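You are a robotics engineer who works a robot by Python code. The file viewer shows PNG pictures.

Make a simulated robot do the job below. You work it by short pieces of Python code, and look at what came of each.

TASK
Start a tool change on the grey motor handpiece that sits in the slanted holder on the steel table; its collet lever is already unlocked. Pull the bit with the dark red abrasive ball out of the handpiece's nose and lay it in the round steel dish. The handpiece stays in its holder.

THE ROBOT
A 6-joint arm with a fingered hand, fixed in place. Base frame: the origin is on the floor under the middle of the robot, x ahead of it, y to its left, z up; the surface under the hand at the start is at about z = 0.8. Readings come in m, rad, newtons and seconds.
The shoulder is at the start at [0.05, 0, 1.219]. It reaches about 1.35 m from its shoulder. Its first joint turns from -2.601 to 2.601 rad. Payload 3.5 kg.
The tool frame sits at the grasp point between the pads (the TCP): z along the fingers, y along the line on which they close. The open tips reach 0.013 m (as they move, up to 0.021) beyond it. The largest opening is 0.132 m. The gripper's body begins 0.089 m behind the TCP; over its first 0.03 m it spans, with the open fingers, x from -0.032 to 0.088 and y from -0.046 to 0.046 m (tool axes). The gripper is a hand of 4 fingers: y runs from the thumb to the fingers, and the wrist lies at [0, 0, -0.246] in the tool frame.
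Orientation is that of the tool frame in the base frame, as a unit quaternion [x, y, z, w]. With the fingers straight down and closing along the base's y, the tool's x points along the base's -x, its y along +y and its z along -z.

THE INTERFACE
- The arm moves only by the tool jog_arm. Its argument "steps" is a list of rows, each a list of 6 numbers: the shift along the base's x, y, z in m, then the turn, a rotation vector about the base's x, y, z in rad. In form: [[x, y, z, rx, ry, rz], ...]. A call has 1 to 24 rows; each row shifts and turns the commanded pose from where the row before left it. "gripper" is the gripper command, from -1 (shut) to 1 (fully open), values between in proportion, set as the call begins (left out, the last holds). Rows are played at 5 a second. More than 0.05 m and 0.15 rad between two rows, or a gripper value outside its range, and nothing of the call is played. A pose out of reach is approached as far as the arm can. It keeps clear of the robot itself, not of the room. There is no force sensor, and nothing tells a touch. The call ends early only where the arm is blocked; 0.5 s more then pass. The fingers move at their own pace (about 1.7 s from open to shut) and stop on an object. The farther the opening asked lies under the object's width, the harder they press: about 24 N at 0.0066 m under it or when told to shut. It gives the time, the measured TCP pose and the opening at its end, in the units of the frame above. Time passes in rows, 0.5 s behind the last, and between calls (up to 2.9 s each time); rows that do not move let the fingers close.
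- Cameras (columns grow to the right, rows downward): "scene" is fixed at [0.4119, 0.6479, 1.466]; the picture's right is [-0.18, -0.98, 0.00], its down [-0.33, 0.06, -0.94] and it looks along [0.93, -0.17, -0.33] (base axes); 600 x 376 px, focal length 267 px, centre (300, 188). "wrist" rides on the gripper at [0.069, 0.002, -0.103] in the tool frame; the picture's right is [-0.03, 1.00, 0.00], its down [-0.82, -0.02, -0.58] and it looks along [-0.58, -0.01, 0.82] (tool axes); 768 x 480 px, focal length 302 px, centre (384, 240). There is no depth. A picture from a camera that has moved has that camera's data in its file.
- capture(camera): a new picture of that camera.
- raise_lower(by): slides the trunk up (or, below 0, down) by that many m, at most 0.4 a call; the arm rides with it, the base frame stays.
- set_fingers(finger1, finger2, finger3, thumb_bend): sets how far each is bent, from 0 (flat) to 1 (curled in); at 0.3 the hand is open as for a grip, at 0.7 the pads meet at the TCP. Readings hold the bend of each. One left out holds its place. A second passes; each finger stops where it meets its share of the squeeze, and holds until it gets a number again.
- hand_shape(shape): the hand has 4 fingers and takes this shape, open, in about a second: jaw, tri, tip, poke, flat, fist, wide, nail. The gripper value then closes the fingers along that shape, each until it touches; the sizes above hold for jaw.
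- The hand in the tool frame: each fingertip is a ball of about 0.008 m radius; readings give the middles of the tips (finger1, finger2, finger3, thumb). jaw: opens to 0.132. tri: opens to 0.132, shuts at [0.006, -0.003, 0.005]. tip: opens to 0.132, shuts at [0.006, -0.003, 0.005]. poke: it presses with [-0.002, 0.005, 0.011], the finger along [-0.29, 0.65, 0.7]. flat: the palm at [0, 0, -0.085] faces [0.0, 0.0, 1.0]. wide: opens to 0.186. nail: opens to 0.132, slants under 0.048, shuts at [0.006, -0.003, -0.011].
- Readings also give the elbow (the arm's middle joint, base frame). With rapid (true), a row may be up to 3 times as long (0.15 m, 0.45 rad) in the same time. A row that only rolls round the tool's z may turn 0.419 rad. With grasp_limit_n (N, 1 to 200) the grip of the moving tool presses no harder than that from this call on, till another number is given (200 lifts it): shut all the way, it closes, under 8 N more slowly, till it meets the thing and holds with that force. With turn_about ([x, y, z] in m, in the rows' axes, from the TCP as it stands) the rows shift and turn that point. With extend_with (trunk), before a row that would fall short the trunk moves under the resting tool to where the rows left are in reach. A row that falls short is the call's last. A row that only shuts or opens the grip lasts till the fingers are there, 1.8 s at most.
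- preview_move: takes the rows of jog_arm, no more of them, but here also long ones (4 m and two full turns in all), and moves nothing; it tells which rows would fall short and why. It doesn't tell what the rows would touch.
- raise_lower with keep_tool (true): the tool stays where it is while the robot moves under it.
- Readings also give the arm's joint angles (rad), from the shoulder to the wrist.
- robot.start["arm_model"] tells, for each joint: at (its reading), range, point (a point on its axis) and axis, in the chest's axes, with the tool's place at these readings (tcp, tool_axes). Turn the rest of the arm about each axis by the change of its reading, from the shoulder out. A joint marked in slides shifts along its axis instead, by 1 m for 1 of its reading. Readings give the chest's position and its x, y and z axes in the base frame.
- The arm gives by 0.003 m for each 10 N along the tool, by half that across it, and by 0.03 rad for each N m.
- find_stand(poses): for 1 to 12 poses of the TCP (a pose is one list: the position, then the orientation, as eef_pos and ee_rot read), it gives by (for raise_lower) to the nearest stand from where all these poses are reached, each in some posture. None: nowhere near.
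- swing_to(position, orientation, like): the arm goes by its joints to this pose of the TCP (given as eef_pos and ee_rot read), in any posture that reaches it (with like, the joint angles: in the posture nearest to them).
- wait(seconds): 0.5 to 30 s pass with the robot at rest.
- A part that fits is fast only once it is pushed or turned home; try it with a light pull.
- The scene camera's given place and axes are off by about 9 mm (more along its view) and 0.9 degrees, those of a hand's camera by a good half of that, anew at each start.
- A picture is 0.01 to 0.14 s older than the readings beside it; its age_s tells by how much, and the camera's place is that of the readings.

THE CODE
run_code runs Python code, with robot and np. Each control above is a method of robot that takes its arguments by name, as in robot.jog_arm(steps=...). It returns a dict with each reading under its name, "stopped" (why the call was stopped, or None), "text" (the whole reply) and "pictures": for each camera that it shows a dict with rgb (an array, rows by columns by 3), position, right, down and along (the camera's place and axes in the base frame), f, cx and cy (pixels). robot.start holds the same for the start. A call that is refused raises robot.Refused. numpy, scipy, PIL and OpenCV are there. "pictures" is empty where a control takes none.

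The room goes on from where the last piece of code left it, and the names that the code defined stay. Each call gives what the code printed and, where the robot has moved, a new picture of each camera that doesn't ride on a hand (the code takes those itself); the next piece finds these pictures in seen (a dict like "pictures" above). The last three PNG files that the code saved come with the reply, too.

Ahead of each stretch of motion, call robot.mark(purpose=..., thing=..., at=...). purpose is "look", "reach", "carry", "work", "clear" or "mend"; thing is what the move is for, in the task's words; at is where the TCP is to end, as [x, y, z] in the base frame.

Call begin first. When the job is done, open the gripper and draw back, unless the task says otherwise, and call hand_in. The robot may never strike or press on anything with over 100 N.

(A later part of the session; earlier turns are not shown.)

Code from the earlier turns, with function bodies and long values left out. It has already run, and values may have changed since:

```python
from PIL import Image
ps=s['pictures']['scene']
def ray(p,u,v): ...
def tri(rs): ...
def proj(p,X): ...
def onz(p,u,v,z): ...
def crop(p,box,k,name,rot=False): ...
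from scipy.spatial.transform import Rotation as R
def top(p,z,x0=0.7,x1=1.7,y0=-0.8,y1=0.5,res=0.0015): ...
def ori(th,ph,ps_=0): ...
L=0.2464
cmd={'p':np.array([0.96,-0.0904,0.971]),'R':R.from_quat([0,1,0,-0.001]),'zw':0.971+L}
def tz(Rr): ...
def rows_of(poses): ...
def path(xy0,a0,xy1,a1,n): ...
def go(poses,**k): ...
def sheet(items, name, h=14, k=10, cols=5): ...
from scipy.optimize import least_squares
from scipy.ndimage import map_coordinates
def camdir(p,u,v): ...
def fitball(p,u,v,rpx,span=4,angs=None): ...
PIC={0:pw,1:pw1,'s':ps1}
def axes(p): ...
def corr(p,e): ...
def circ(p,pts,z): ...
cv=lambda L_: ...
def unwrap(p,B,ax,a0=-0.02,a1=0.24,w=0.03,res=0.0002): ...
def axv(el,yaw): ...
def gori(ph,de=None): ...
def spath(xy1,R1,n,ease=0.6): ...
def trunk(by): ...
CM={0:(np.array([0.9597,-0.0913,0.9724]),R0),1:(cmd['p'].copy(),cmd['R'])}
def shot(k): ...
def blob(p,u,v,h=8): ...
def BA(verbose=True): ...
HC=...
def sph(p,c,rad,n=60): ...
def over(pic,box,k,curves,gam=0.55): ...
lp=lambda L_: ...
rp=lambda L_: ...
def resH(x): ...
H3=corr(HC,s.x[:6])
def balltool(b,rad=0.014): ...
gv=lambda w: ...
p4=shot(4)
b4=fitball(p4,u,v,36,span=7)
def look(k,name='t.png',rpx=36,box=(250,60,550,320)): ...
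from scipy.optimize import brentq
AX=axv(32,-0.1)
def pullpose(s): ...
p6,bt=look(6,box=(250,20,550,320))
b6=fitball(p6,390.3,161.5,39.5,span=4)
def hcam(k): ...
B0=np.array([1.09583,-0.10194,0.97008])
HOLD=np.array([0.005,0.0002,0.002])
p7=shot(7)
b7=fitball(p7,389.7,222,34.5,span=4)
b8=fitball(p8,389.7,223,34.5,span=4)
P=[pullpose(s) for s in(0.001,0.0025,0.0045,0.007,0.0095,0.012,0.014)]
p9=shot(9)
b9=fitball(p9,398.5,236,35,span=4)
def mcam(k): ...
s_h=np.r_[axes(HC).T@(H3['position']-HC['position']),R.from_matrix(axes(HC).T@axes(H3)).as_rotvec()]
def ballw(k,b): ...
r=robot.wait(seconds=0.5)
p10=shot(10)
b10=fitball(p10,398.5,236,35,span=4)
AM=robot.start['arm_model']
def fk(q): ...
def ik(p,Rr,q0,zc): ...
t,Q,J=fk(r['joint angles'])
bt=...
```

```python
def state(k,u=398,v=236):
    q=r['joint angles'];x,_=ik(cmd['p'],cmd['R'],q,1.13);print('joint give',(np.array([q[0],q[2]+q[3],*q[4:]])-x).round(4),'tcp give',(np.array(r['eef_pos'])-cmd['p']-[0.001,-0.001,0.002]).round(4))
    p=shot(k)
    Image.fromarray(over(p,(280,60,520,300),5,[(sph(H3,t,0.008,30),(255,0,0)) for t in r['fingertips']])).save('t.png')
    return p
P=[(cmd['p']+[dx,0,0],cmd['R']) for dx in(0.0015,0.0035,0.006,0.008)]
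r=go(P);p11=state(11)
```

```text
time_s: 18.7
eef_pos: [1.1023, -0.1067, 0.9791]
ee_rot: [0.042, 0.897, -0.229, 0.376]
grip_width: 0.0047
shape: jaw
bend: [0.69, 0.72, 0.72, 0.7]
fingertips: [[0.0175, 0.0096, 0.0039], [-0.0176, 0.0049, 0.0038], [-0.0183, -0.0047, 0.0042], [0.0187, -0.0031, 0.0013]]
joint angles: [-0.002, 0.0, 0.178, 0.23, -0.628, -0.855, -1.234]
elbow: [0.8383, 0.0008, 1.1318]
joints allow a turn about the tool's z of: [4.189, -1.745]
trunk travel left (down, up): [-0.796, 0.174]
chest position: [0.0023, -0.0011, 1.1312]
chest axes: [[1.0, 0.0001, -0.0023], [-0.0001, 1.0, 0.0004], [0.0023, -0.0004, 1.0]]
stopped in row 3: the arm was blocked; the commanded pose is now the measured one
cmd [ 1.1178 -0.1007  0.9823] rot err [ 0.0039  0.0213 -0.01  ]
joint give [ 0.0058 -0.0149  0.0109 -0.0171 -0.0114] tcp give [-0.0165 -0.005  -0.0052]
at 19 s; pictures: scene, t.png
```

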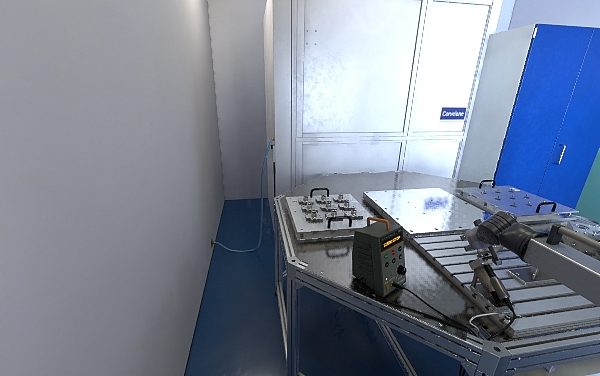

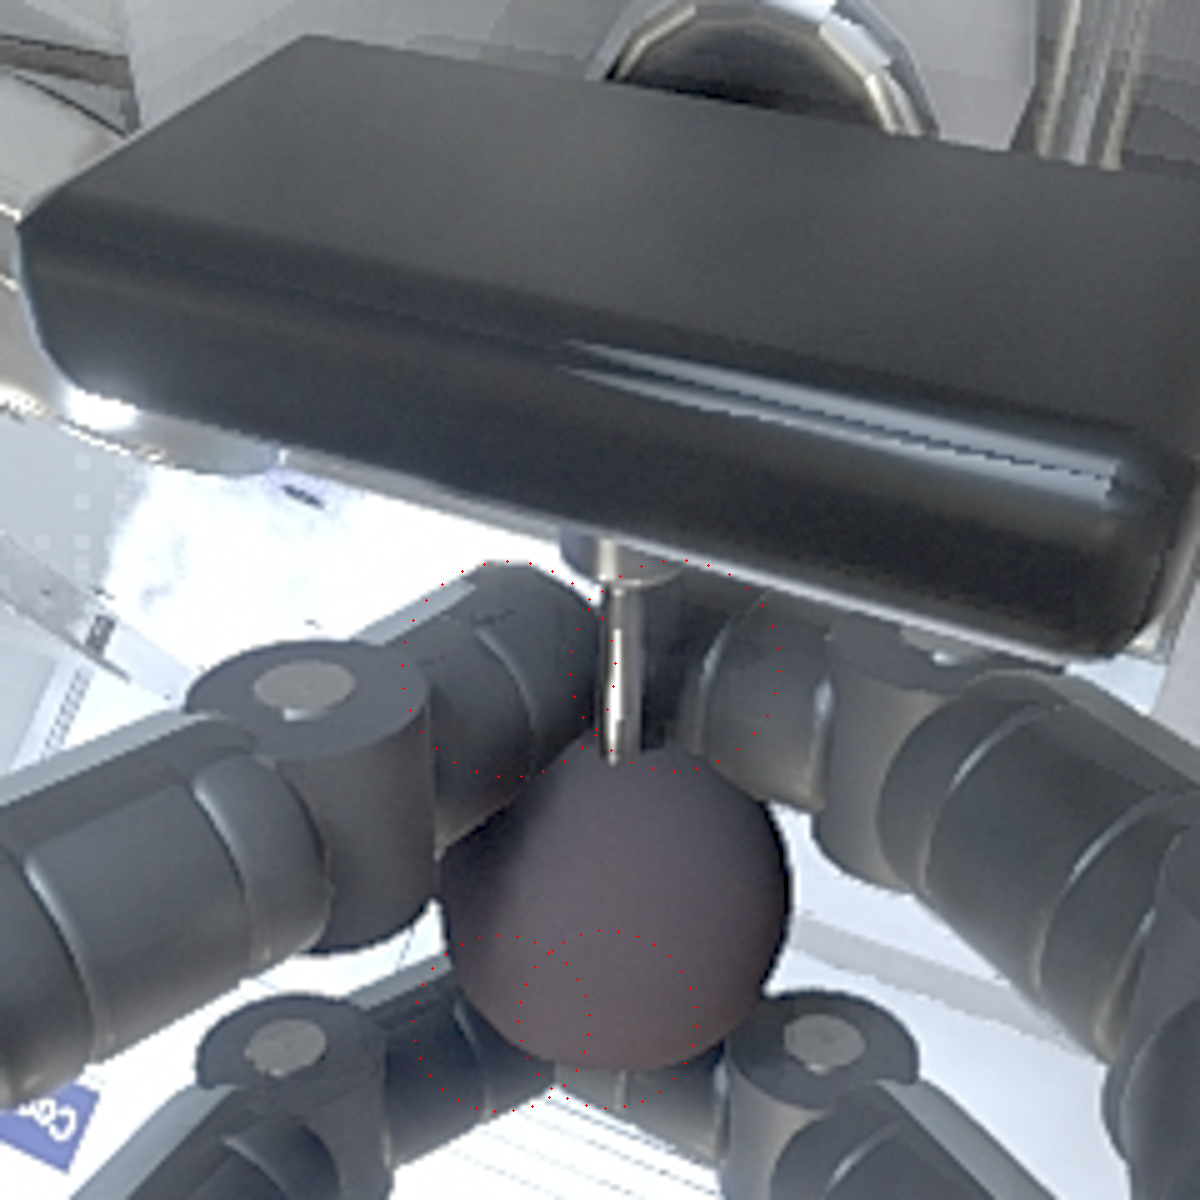

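```python
for dz in(0,0.02,-0.02,0.0205,-0.0205):
    print(dz,robot.preview_move(steps=[[0,0,dz,0,0,0]])['text'])
print(cmd['zw'],r['fingertips'])
Rm=R.from_quat(r['ee_rot']);print('measured tips',(np.array(r['eef_pos'])+Rm.apply(r['fingertips'])).round(4),'zw meas',r['eef_pos'][2]-L*Rm.as_matrix()[2,2])
def onx(u,v,x):
    o,d=ray(H3,u,v);return o+d*(x-o[0])/d[0]
print('closed: DIP',onx(442,269,-0.0175+0.0094),onx(338,269,-0.0175+0.0094),'PIP',onx(505,328,-0.0175+0.012),onx(280,328,-0.0175+0.012))
print('0.055: DIP',onx(535,189.5,0.0175+0.0094),'PIP',onx(615,250,0.0175+0.012))
print('near closed DIP',onx(336,197,0.027),'PIP',onx(552,238,0.0295))
```

```text
0 every row is in reach
fingertips at the last pose, as now bent (base frame): [[1.094, -0.1, 0.962], [1.119, -0.101, 0.989], [1.116, -0.11, 0.993], [1.088, -0.11, 0.968]]
0.02 would fall short: row 1 (row 1: the arm can't take that pose from this posture; short by 0.02 m and 0.0 rad; no clear posture reaches the last pose from here; it does with the tool turned by [0.087, -0.14, 0.192] rad about the base axes; with extend_with the robot looks for a place from which the rows are in reach)
fingertips at the last pose, as now bent (base frame): [[1.094, -0.1, 0.982], [1.119, -0.101, 1.009], [1.116, -0.11, 1.013], [1.088, -0.11, 0.988]]
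-0.02 would fall short: row 1 (row 1: the arm can't take that pose from this posture; short by 0.019 m and 0.0 rad; no clear posture reaches the last pose from here; it does with the tool turned by [0.192, 0.017, 0.175] rad about the base axes; with extend_with the robot looks for a place from which the rows are in reach)
fingertips at the last pose, as now bent (base frame): [[1.094, -0.1, 0.942], [1.119, -0.101, 0.969], [1.116, -0.11, 0.973], [1.088, -0.11, 0.948]]
0.0205 would fall short: row 1 (row 1: the arm can't take that pose from this posture; short by 0.02 m and 0.0 rad; no clear posture reaches the last pose from here; it does with the tool turned by [0.087, -0.14, 0.192] rad about the base axes; with extend_with the robot looks for a place from which the rows are in reach)
fingertips at the last pose, as now bent (base frame): [[1.094, -0.1, 0.983], [1.119, -0.101, 1.01], [1.116, -0.11, 1.014], [1.088, -0.11, 0.989]]
-0.0205 would fall short: row 1 (row 1: the arm can't take that pose from this posture; short by 0.02 m and 0.0 rad; no clear posture reaches the last pose from here; it does with the tool turned by [0.192, 0.017, 0.175] rad about the base axes; with extend_with the robot looks for a place from which the rows are in reach)
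fingertips at the last pose, as now bent (base frame): [[1.094, -0.1, 0.942], [1.119, -0.101, 0.969], [1.116, -0.11, 0.973], [1.088, -0.11, 0.948]]
1.1293108476061053 [[0.0175, 0.0096, 0.0039], [-0.0176, 0.0049, 0.0038], [-0.0183, -0.0047, 0.0042], [0.0187, -0.0031, 0.0013]]
measured tips [[ 1.0947 -0.1016  0.9609]
 [ 1.1186 -0.1023  0.9871]
 [ 1.117  -0.111   0.991 ]
 [ 1.089  -0.1118  0.9665]] zw meas 1.1300051264259792
closed: DIP [-0.0081      0.02017365 -0.01091319] [-0.0081     -0.02093086 -0.01045178] PIP [-0.0055      0.03464799 -0.04142994] [-0.0055     -0.03452113 -0.0411506 ]
0.055: DIP [ 0.0269      0.0461387  -0.01316185] PIP [ 0.0295      0.04885936 -0.04838129]
near closed DIP [ 0.027      -0.01688094 -0.01683007] PIP [ 0.0295      0.03737023 -0.04363416]
at 19 s; pictures: scene
```

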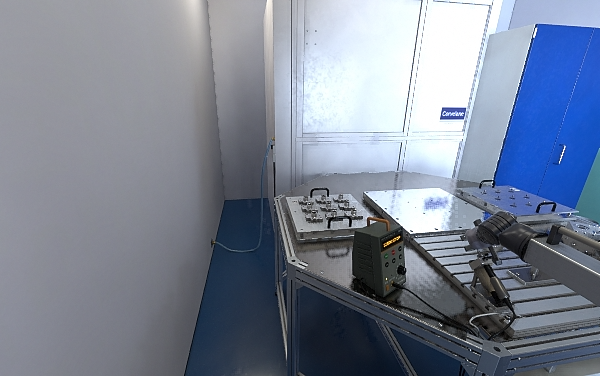

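```python
YAW=-0.1
cmd['p']=np.array([1.1011,-0.1046,0.9788]);cmd['R']=Rm
def hpose(B,de,hold):
    f=lambda ph:(B-gori(ph,de).apply(hold))[2]-tz(gori(ph,de))
    ph=brentq(f,5,75);return B-gori(ph,de).apply(hold),gori(ph,de),ph
B1=B0+0.007*AX;HOLD=np.array([0.001,0,0.0035])
Q=[hpose(B1,de,HOLD) for de in(13.5,11.5,8.5,5.5,2.8,0.8,0)];print([round(q[2],1) for q in Q])
P=[(cmd['p'].copy(),cmd['R'])]*3+[q[:2] for q in Q]
print(np.round(rows_of(P),4));pv=robot.preview_move(steps=rows_of(P))['text'];print(pv)
if pv.startswith('every row'):
    robot.mark(purpose='mend',thing='bit with the dark red abrasive ball',at=[float(a) for a in P[-1][0]])
    r=go(P,gripper=gv(0.044));p12=shot(12)
    u,v=proj(H3,HOLD);b12=fitball(p12,u,v,34,span=7);bt=balltool(b12);print('ball in tool',bt,'base',cmd['p']+cmd['R'].apply(bt)-B0)
    Image.fromarray(over(p12,(250,40,550,340),4,[(sph(H3,HOLD,0.014,60),(0,255,0))]+[(sph(H3,t,0.008,30),(255,0,0)) for t in r['fingertips']])).save('t.png')
    Image.fromarray(np.vstack([unwrap(hcam(k),CM[k][0]+CM[k][1].apply(balltool(b)),AX,a0=-0.025,a1=0.07,w=0.017,res=0.0001) for k,b in((6,b6),(12,b12))])).save('w.png')
```

```text
[25.7, 29.2, 33.7, 37.4, 40.3, 42.3, 43.0]
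[[ 0.      0.      0.      0.      0.      0.    ]
 [ 0.      0.      0.      0.      0.      0.    ]
 [ 0.      0.      0.      0.      0.      0.    ]
 [-0.0009  0.0042 -0.0021  0.0137  0.0018  0.0176]
 [ 0.0002  0.0002 -0.     -0.044   0.0311 -0.0465]
 [ 0.0002  0.0002 -0.     -0.0512  0.0448 -0.0642]
 [ 0.0002  0.0002 -0.     -0.039   0.0427 -0.0603]
 [ 0.0002  0.0001 -0.     -0.0275  0.0368 -0.0521]
 [ 0.0002  0.0001 -0.     -0.0167  0.0263 -0.0376]
 [ 0.0001  0.     -0.     -0.0059  0.0103 -0.0149]]
every row is in reach
fingertips at the last pose, as now bent (base frame): [[1.092, -0.096, 0.961], [1.121, -0.099, 0.983], [1.117, -0.106, 0.989], [1.085, -0.103, 0.97]]
time_s: 21.7
eef_pos: [1.1016, -0.1007, 0.9801]
ee_rot: [0.1, 0.894, -0.35, 0.262]
grip_width: 0.0449
shape: jaw
bend: [0.57, 0.57, 0.57, 0.56]
fingertips: [[0.0172, 0.0302, 0.0049], [-0.0175, 0.0296, 0.0047], [-0.0177, -0.03, 0.0052], [0.0172, -0.0298, 0.0051]]
joint angles: [-0.07, 0.0, 0.211, 0.264, -0.853, -1.213, -1.114]
elbow: [0.9041, 0.0593, 1.1306]
joints allow a turn about the tool's z of: [4.014, -1.745]
trunk travel left (down, up): [-0.796, 0.174]
chest position: [-0.0013, 0.0003, 1.1304]
chest axes: [[1.0, 0.0, 0.0001], [0.0, 1.0, 0.0001], [-0.0001, -0.0001, 1.0]]
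cmd [ 1.1013 -0.0996  0.9765] rot err [ 0.0022 -0.0099  0.0086]
ball 392.25 217.81 half angle 0.11074 n 84 rms 0.76
ball in tool [0.00469045 0.00086006 0.00714513] base [ 0.00452693 -0.00186492 -0.00100441]
at 22 s; pictures: scene, t.png, w.png
```

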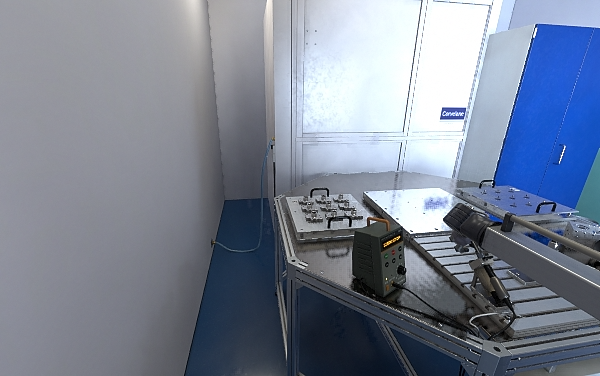

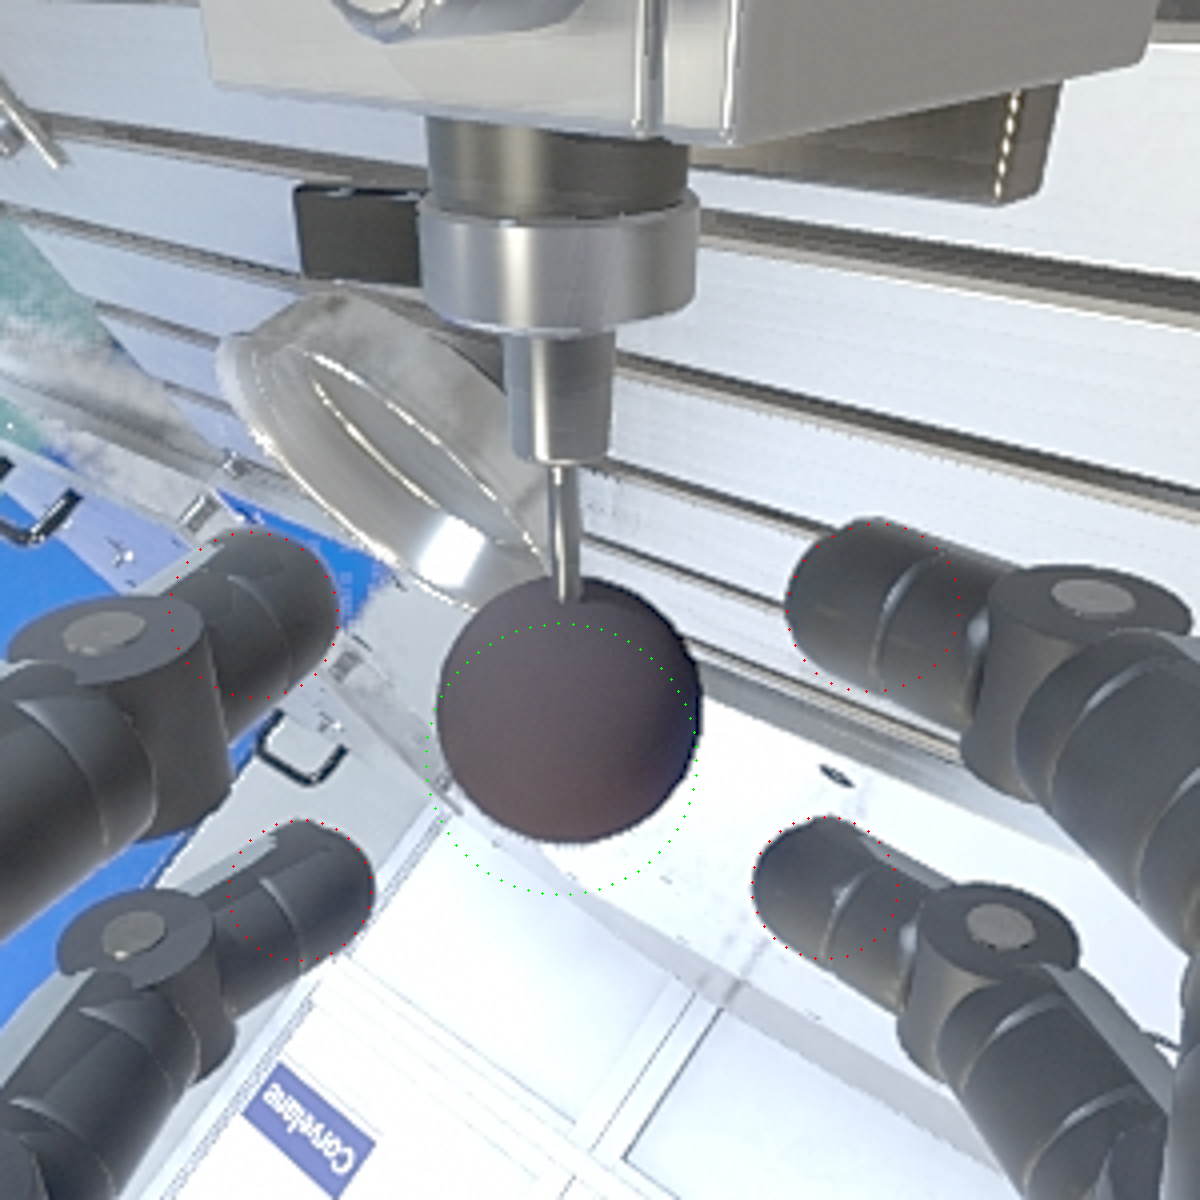

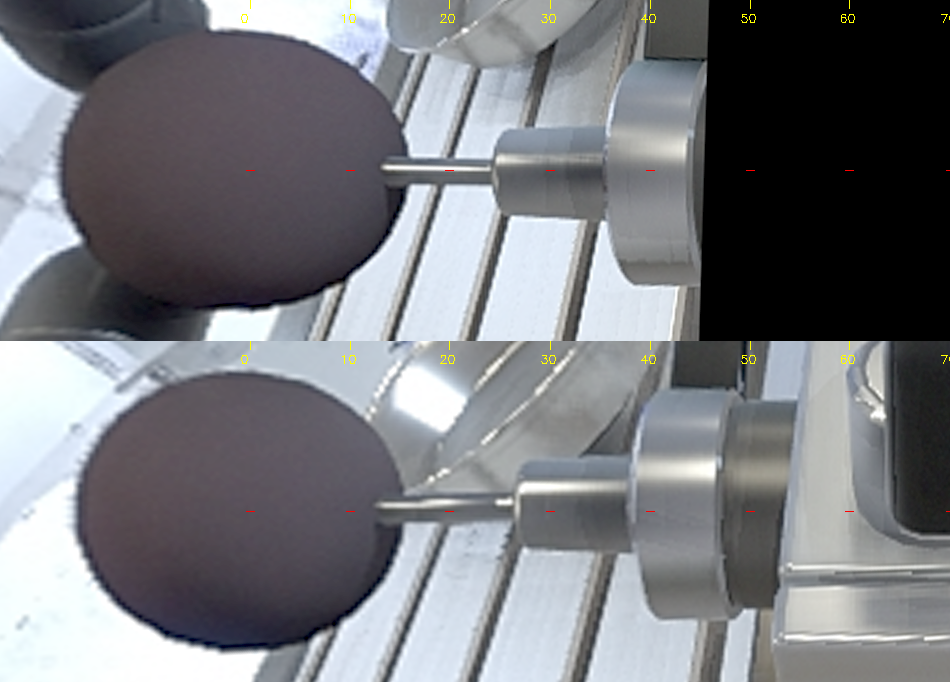

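```python
def fitball2(p,u,v,rpx):
    # outline from the steepest step of the green channel, outliers dropped
    g=p['rgb'].astype(float)[...,1];c=camdir(p,u,v);a=np.arccos(c@camdir(p,u+rpx,v))
    for span in(5,3,3):
        e1=np.cross(c,[0,1,0]);e1/=np.linalg.norm(e1);e2=np.cross(c,e1);pts=[]
        for t in np.linspace(0,2*np.pi,180,endpoint=False):
            aa=a+np.linspace(-span,span,61)/p['f']
            D=np.cos(aa)[:,None]*c+np.sin(aa)[:,None]*(np.cos(t)*e1+np.sin(t)*e2)
            pr=map_coordinates(g,[p['cy']+p['f']*D[:,1]/D[:,2]-0.5,p['cx']+p['f']*D[:,0]/D[:,2]-0.5],order=1)
            lo,hi=pr[:10].mean(),pr[-10:].mean()
            if hi<170 or lo>90 or pr[-10:].std()>15:continue
            m=(lo+hi)/2;i=np.argmax(pr>m);f=(m-pr[i-1])/(pr[i]-pr[i-1]);pts.append(D[i-1]*(1-f)+D[i]*f)
        pts=np.array(pts);pts/=np.linalg.norm(pts,axis=1,keepdims=True)
        s=least_squares(lambda x:(np.arccos(pts@camdir(p,x[0],x[1]))-x[2])*p['f'],[u,v,a],loss='cauchy',f_scale=0.2);u,v,a=s.x;c=camdir(p,u,v)
    print('ball',u.round(2),v.round(2),a.round(5),len(pts),np.median(abs(s.fun)).round(2),balltool((u,v,a)).round(4));return u,v,a
b12=fitball2(p12,392.2,217.8,33.5);_=fitball2(p4,390.2,193,36);_=fitball2(p6,390.1,162.8,39.5);_=fitball2(p7,389.6,222.3,34.6)
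print(robot.preview_move(steps=[[0,0,0,0,0,0]])['text']);print((cmd['p']+cmd['R'].apply(r['fingertips'])).round(4))
for dz in(0.02,-0.02):print(robot.preview_move(steps=[[0,0,dz,0,0,0]])['text'][:120])
print('axis in tool by cmd',cmd['R'].inv().apply(AX),'by meas',R.from_quat(r['ee_rot']).inv().apply(AX))
print(R.from_matrix(axes(p12)@axes(HC).T).as_quat(),cmd['R'].as_quat())
Image.fromarray(over(p12,(350,110,435,215),12,[],gam=0.8)).save('t.png')
Image.fromarray(p12['rgb']).resize((1536,960),Image.LANCZOS).save('w.png')
```

```text
ball 392.13 217.75 0.11094 105 0.08 [0.0048 0.0008 0.007 ]
ball 390.25 192.88 0.11898 154 0.09 [0.0176 0.0001 0.0043]
ball 390.18 162.9 0.12953 97 0.12 [ 0.0314  0.0002 -0.0001]
ball 389.55 222.28 0.11449 149 0.09 [ 0.0053 -0.0003  0.0027]
every row is in reach
fingertips at the last pose, as now bent (base frame): [[1.1, -0.082, 0.949], [1.13, -0.081, 0.968], [1.108, -0.125, 1.003], [1.078, -0.126, 0.984]]
[[ 1.0995 -0.0808  0.9469]
 [ 1.1287 -0.0812  0.9657]
 [ 1.1074 -0.1251  1.    ]
 [ 1.0778 -0.1248  0.9814]]
would fall short: row 1 (row 1: the arm can't take that pose from this posture; short by 0.02 m and 0.0 rad; no clear po
would fall short: row 1 (row 1: the arm can't take that pose from this posture; short by 0.019 m and 0.0 rad; no clear p
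axis in tool by cmd [-1.00000000e+00  9.26417431e-18 -2.19843355e-18] by meas [-0.9999329   0.00221755  0.01136998]
[ 0.09959476  0.89352882 -0.35032384  0.262603  ] [ 0.10180388  0.89428351 -0.35253426  0.2561495 ]
at 22 s; pictures: scene, t.png, w.png
```

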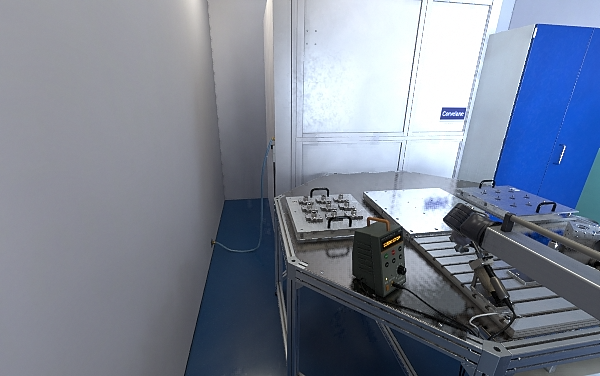

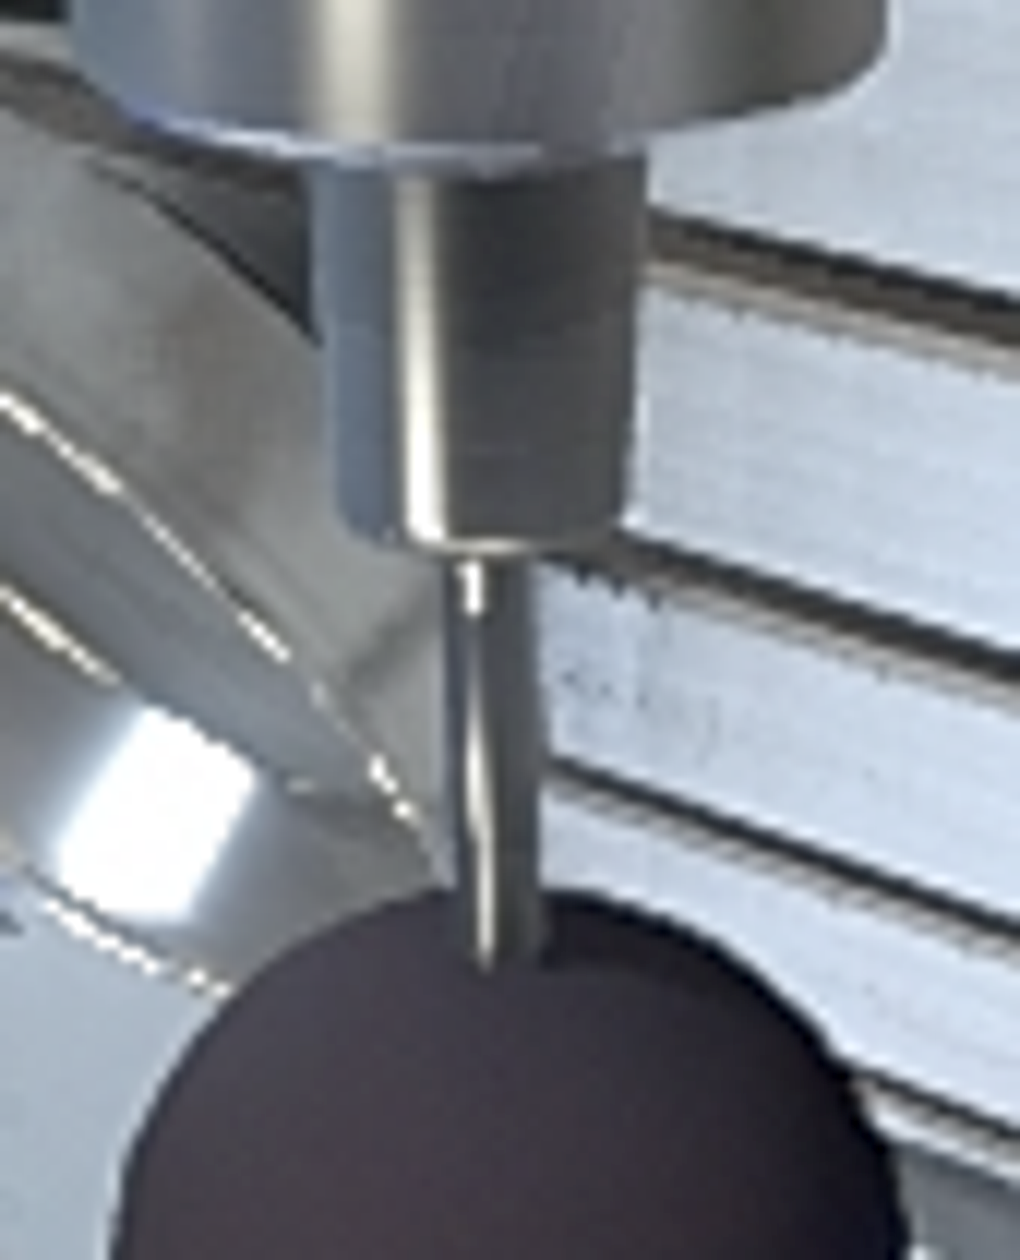

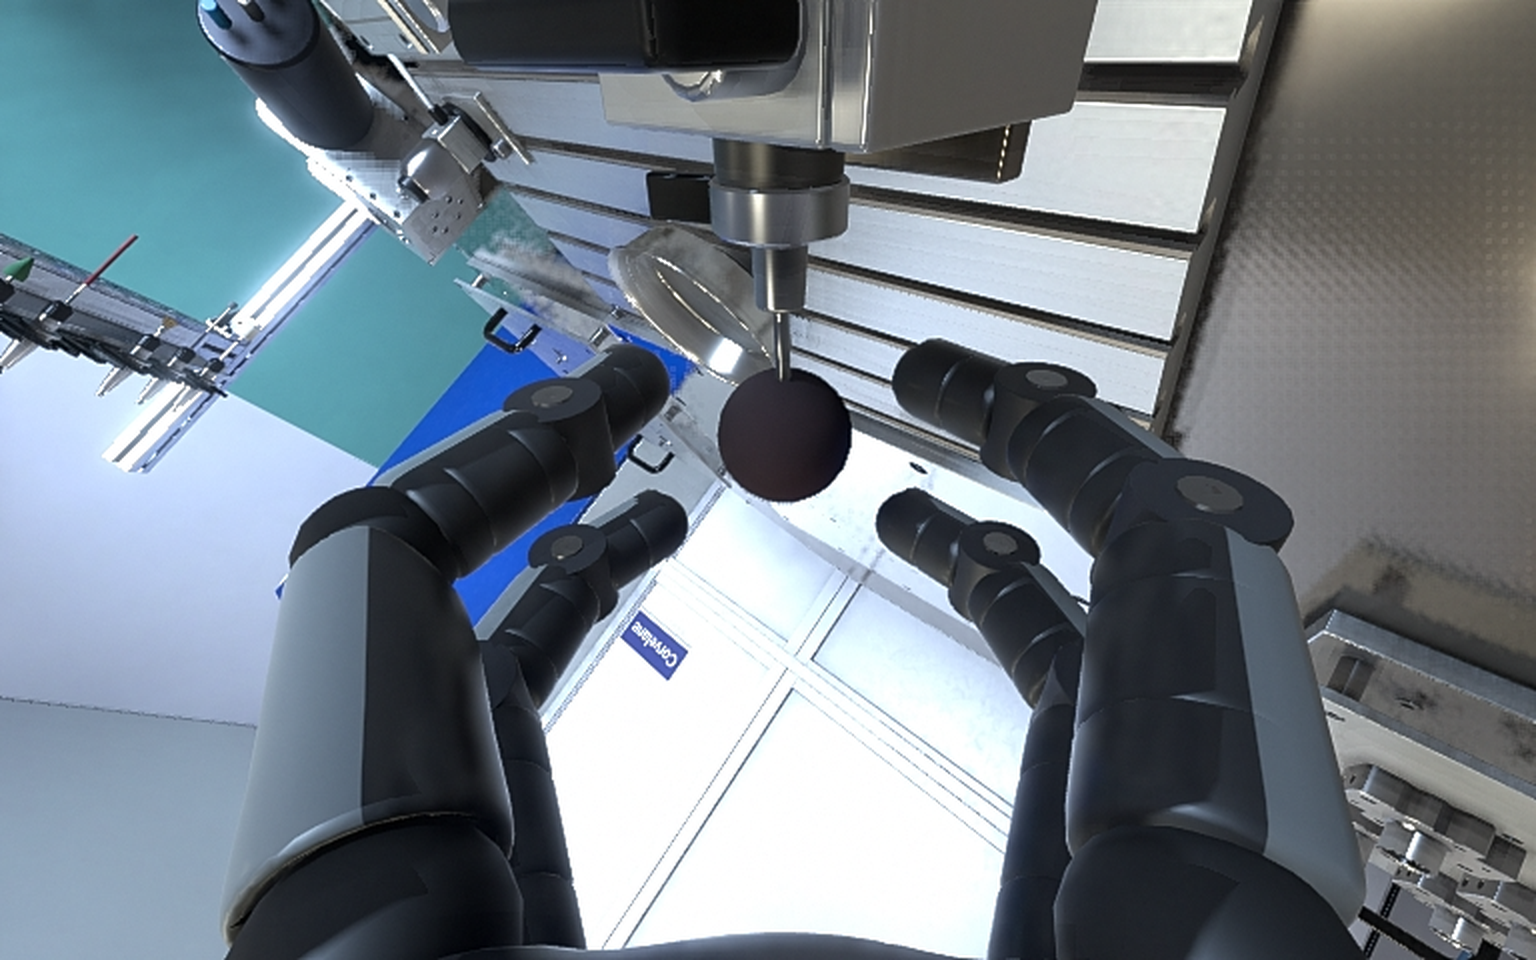

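```python
cmd['R']=R.from_matrix(axes(p12)@axes(HC).T);cmd['p']=np.array([1.1013,-0.0996,0.9771]);cmd['zw']=cmd['p'][2]-L*cmd['R'].as_matrix()[2,2];print(cmd['zw'])
B0=cmd['p']+cmd['R'].apply([0.0048,0.0008,0.007]);Rg0=cmd['R'];HOLD=np.array([0.002,0.0008,0.0038])
def pullpose(s,off=(0,0,0)):
    B=B0+s*AX+np.array(off)
    def f(al):
        Rr=R.from_rotvec(-al*AX)*Rg0;return (B-Rr.apply(HOLD))[2]-tz(Rr)
    al=brentq(f,-0.3,0.8);Rr=R.from_rotvec(-al*AX)*Rg0
    return B-Rr.apply(HOLD),Rr
Pg=pullpose(0)
robot.mark(purpose='reach',thing='bit with the dark red abrasive ball',at=[float(a) for a in Pg[0]])
r=go(spath(Pg[0][:2],Pg[1],2));p13=shot(13);u,v=proj(H3,HOLD);b13=fitball2(p13,u,v,34);bt=balltool(b13)
if np.linalg.norm(bt-HOLD)<0.0018:
    r=robot.jog_arm(steps=[[0,0,0,0,0,0]]*4,gripper=-1,grasp_limit_n=10);print(r['text']);p13=shot(14)
Image.fromarray(over(p13,(280,100,520,300),5,[(sph(H3,HOLD,0.014,60),(0,255,0))]+[(sph(H3,t,0.008,30),(255,0,0)) for t in r['fingertips']])).save('t.png')
```

```text
1.1290365849045085
time_s: 22.6
eef_pos: [1.1008, -0.1008, 0.9741]
ee_rot: [0.098, 0.897, -0.342, 0.261]
grip_width: 0.0449
shape: jaw
bend: [0.57, 0.57, 0.57, 0.56]
fingertips: [[0.0172, 0.0302, 0.0049], [-0.0175, 0.0296, 0.0047], [-0.0177, -0.03, 0.0052], [0.0172, -0.0298, 0.0051]]
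joint angles: [-0.065, 0.0, 0.211, 0.264, -0.829, -1.206, -1.127]
elbow: [0.901, 0.0555, 1.1313]
joints allow a turn about the tool's z of: [4.014, -1.745]
trunk travel left (down, up): [-0.796, 0.174]
chest position: [-0.0011, 0.0004, 1.1304]
chest axes: [[1.0, 0.0, -0.0001], [0.0, 1.0, 0.0], [0.0001, 0.0, 1.0]]
cmd [ 1.1002 -0.1019  0.9737] rot err [-0.0041  0.0042 -0.0062]
ball 392.17 228.51 0.11117 129 0.11 [0.0012 0.0008 0.0043]
time_s: 25.1
eef_pos: [1.1013, -0.1006, 0.9738]
ee_rot: [0.098, 0.897, -0.342, 0.261]
grip_width: 0.0052
shape: jaw
bend: [0.71, 0.72, 0.71, 0.68]
fingertips: [[0.0173, 0.0049, 0.0041], [-0.0178, 0.0052, 0.0033], [-0.0174, -0.0067, 0.0036], [0.0191, -0.0078, 0.0029]]
joint angles: [-0.065, 0.0, 0.211, 0.264, -0.829, -1.204, -1.127]
elbow: [0.901, 0.0555, 1.1313]
joints allow a turn about the tool's z of: [4.014, -1.745]
trunk travel left (down, up): [-0.796, 0.174]
chest position: [-0.0009, 0.0004, 1.1304]
chest axes: [[1.0, 0.0, -0.0003], [0.0, 1.0, 0.0], [0.0003, 0.0, 1.0]]
at 25 s; pictures: scene, t.png
```

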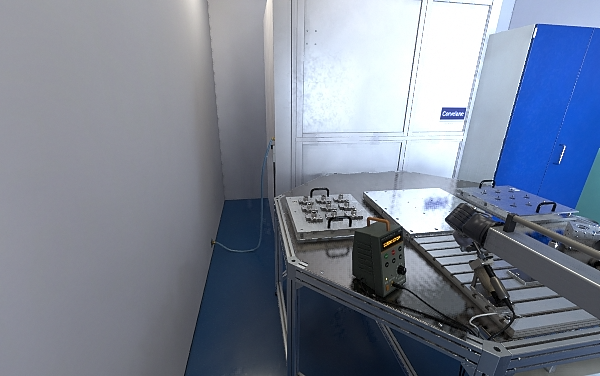

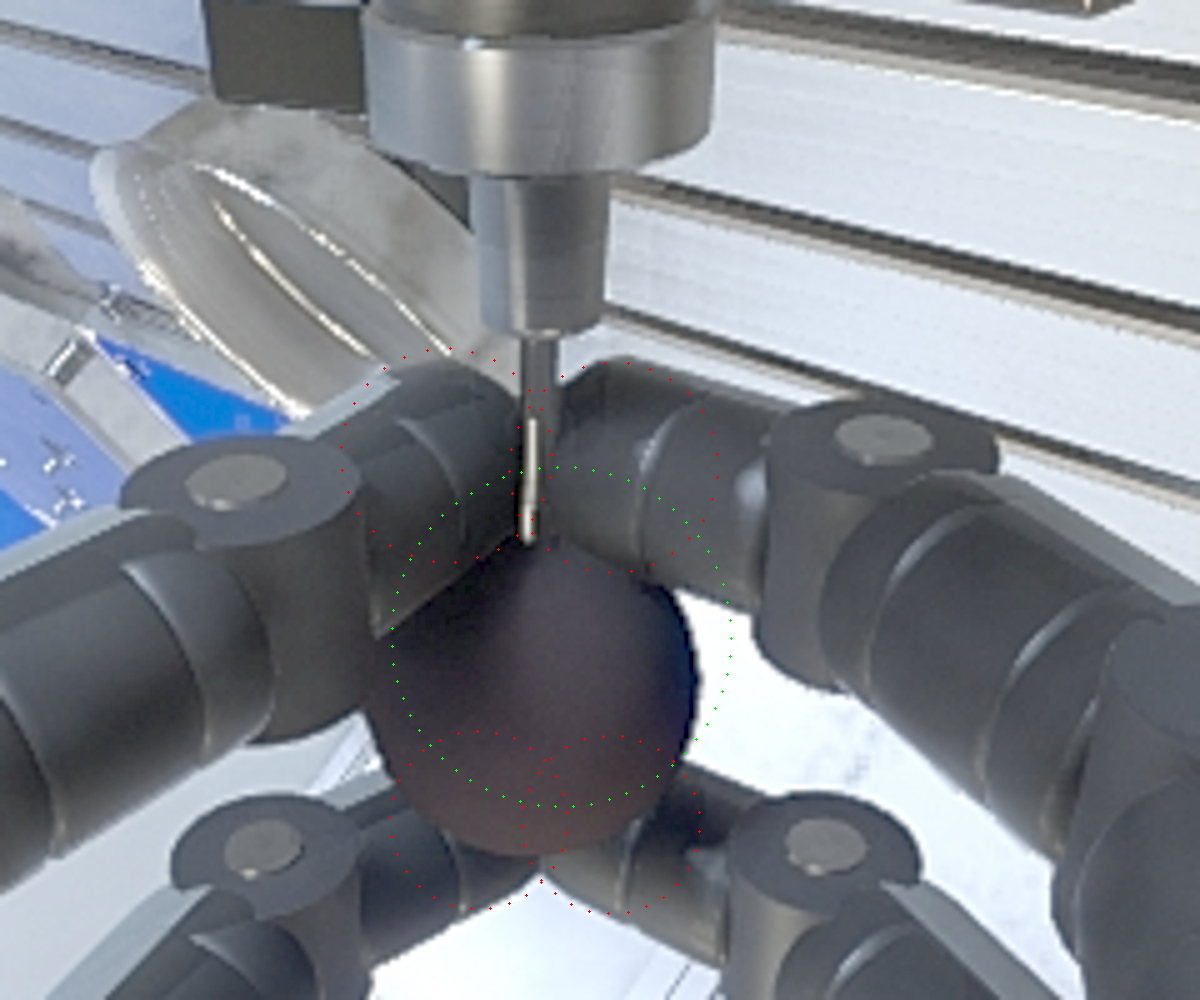

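```python
OFF=np.array([0.0055,0,0])
P=[pullpose(0,OFF*0.25),pullpose(0,OFF*0.6),pullpose(0.0005,OFF),pullpose(0.003,OFF),pullpose(0.0055,OFF),pullpose(0.0075,OFF)]
robot.mark(purpose='work',thing='bit with the dark red abrasive ball',at=[float(a) for a in pullpose(0.04,OFF)[0]])
r=go(P);p15=state(15)
```

```text
time_s: 26.8
eef_pos: [1.1125, -0.1015, 0.9789]
ee_rot: [0.099, 0.893, -0.353, 0.26]
grip_width: 0.0002
shape: jaw
bend: [0.73, 0.71, 0.71, 0.69]
fingertips: [[0.0185, 0.0021, 0.0038], [-0.0178, 0.0048, 0.0043], [-0.0179, -0.0057, 0.0052], [0.0194, -0.0082, 0.0042]]
joint angles: [-0.07, 0.0, 0.218, 0.271, -0.855, -1.216, -1.119]
elbow: [0.9167, 0.0575, 1.1296]
joints allow a turn about the tool's z of: [4.014, -1.745]
trunk travel left (down, up): [-0.796, 0.174]
chest position: [-0.0012, 0.0004, 1.1304]
chest axes: [[1.0, 0.0, 0.0], [0.0, 1.0, 0.0], [0.0, 0.0, 1.0]]
cmd [ 1.1121 -0.1018  0.9776] rot err [-0.002   0.0053 -0.0005]
joint give [-0.0019  0.002  -0.0004 -0.0039 -0.0042] tcp give [-0.0006  0.0013 -0.0007]
at 27 s; pictures: scene, t.png
```

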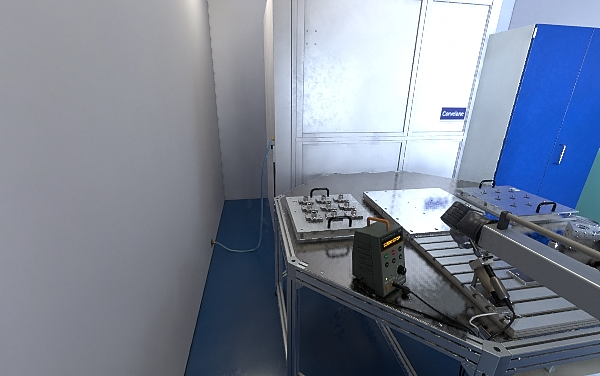

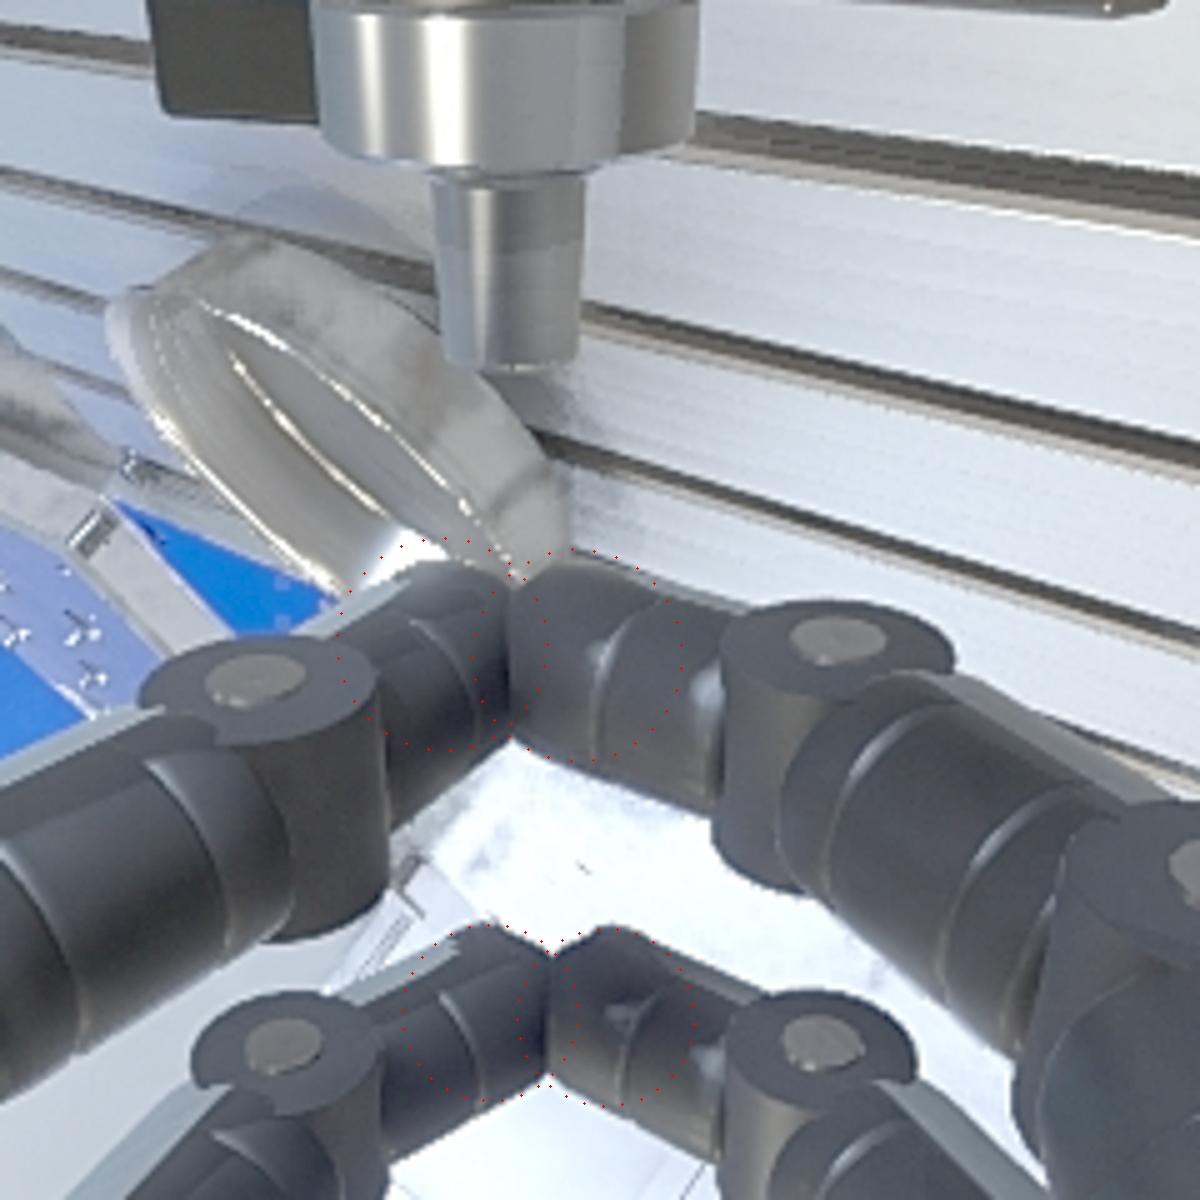

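```python
r=robot.wait(seconds=1.0)
ps2=robot.capture(camera='scene')['pictures']['scene'];p16=shot(16)
Image.fromarray(p16['rgb']).resize((1536,960),Image.LANCZOS).save('w.png')
crop(ps2,(270,160,600,376),5,'s.png')
dif=np.abs(ps2['rgb'].astype(int)-ps['rgb'].astype(int)).sum(2)
Image.fromarray(np.clip(dif*2,0,255).astype('u1')).resize((1500,940),Image.BICUBIC).save('t.png')
```

```text
at 28 s; pictures: scene, w.png, s.png, t.png
```

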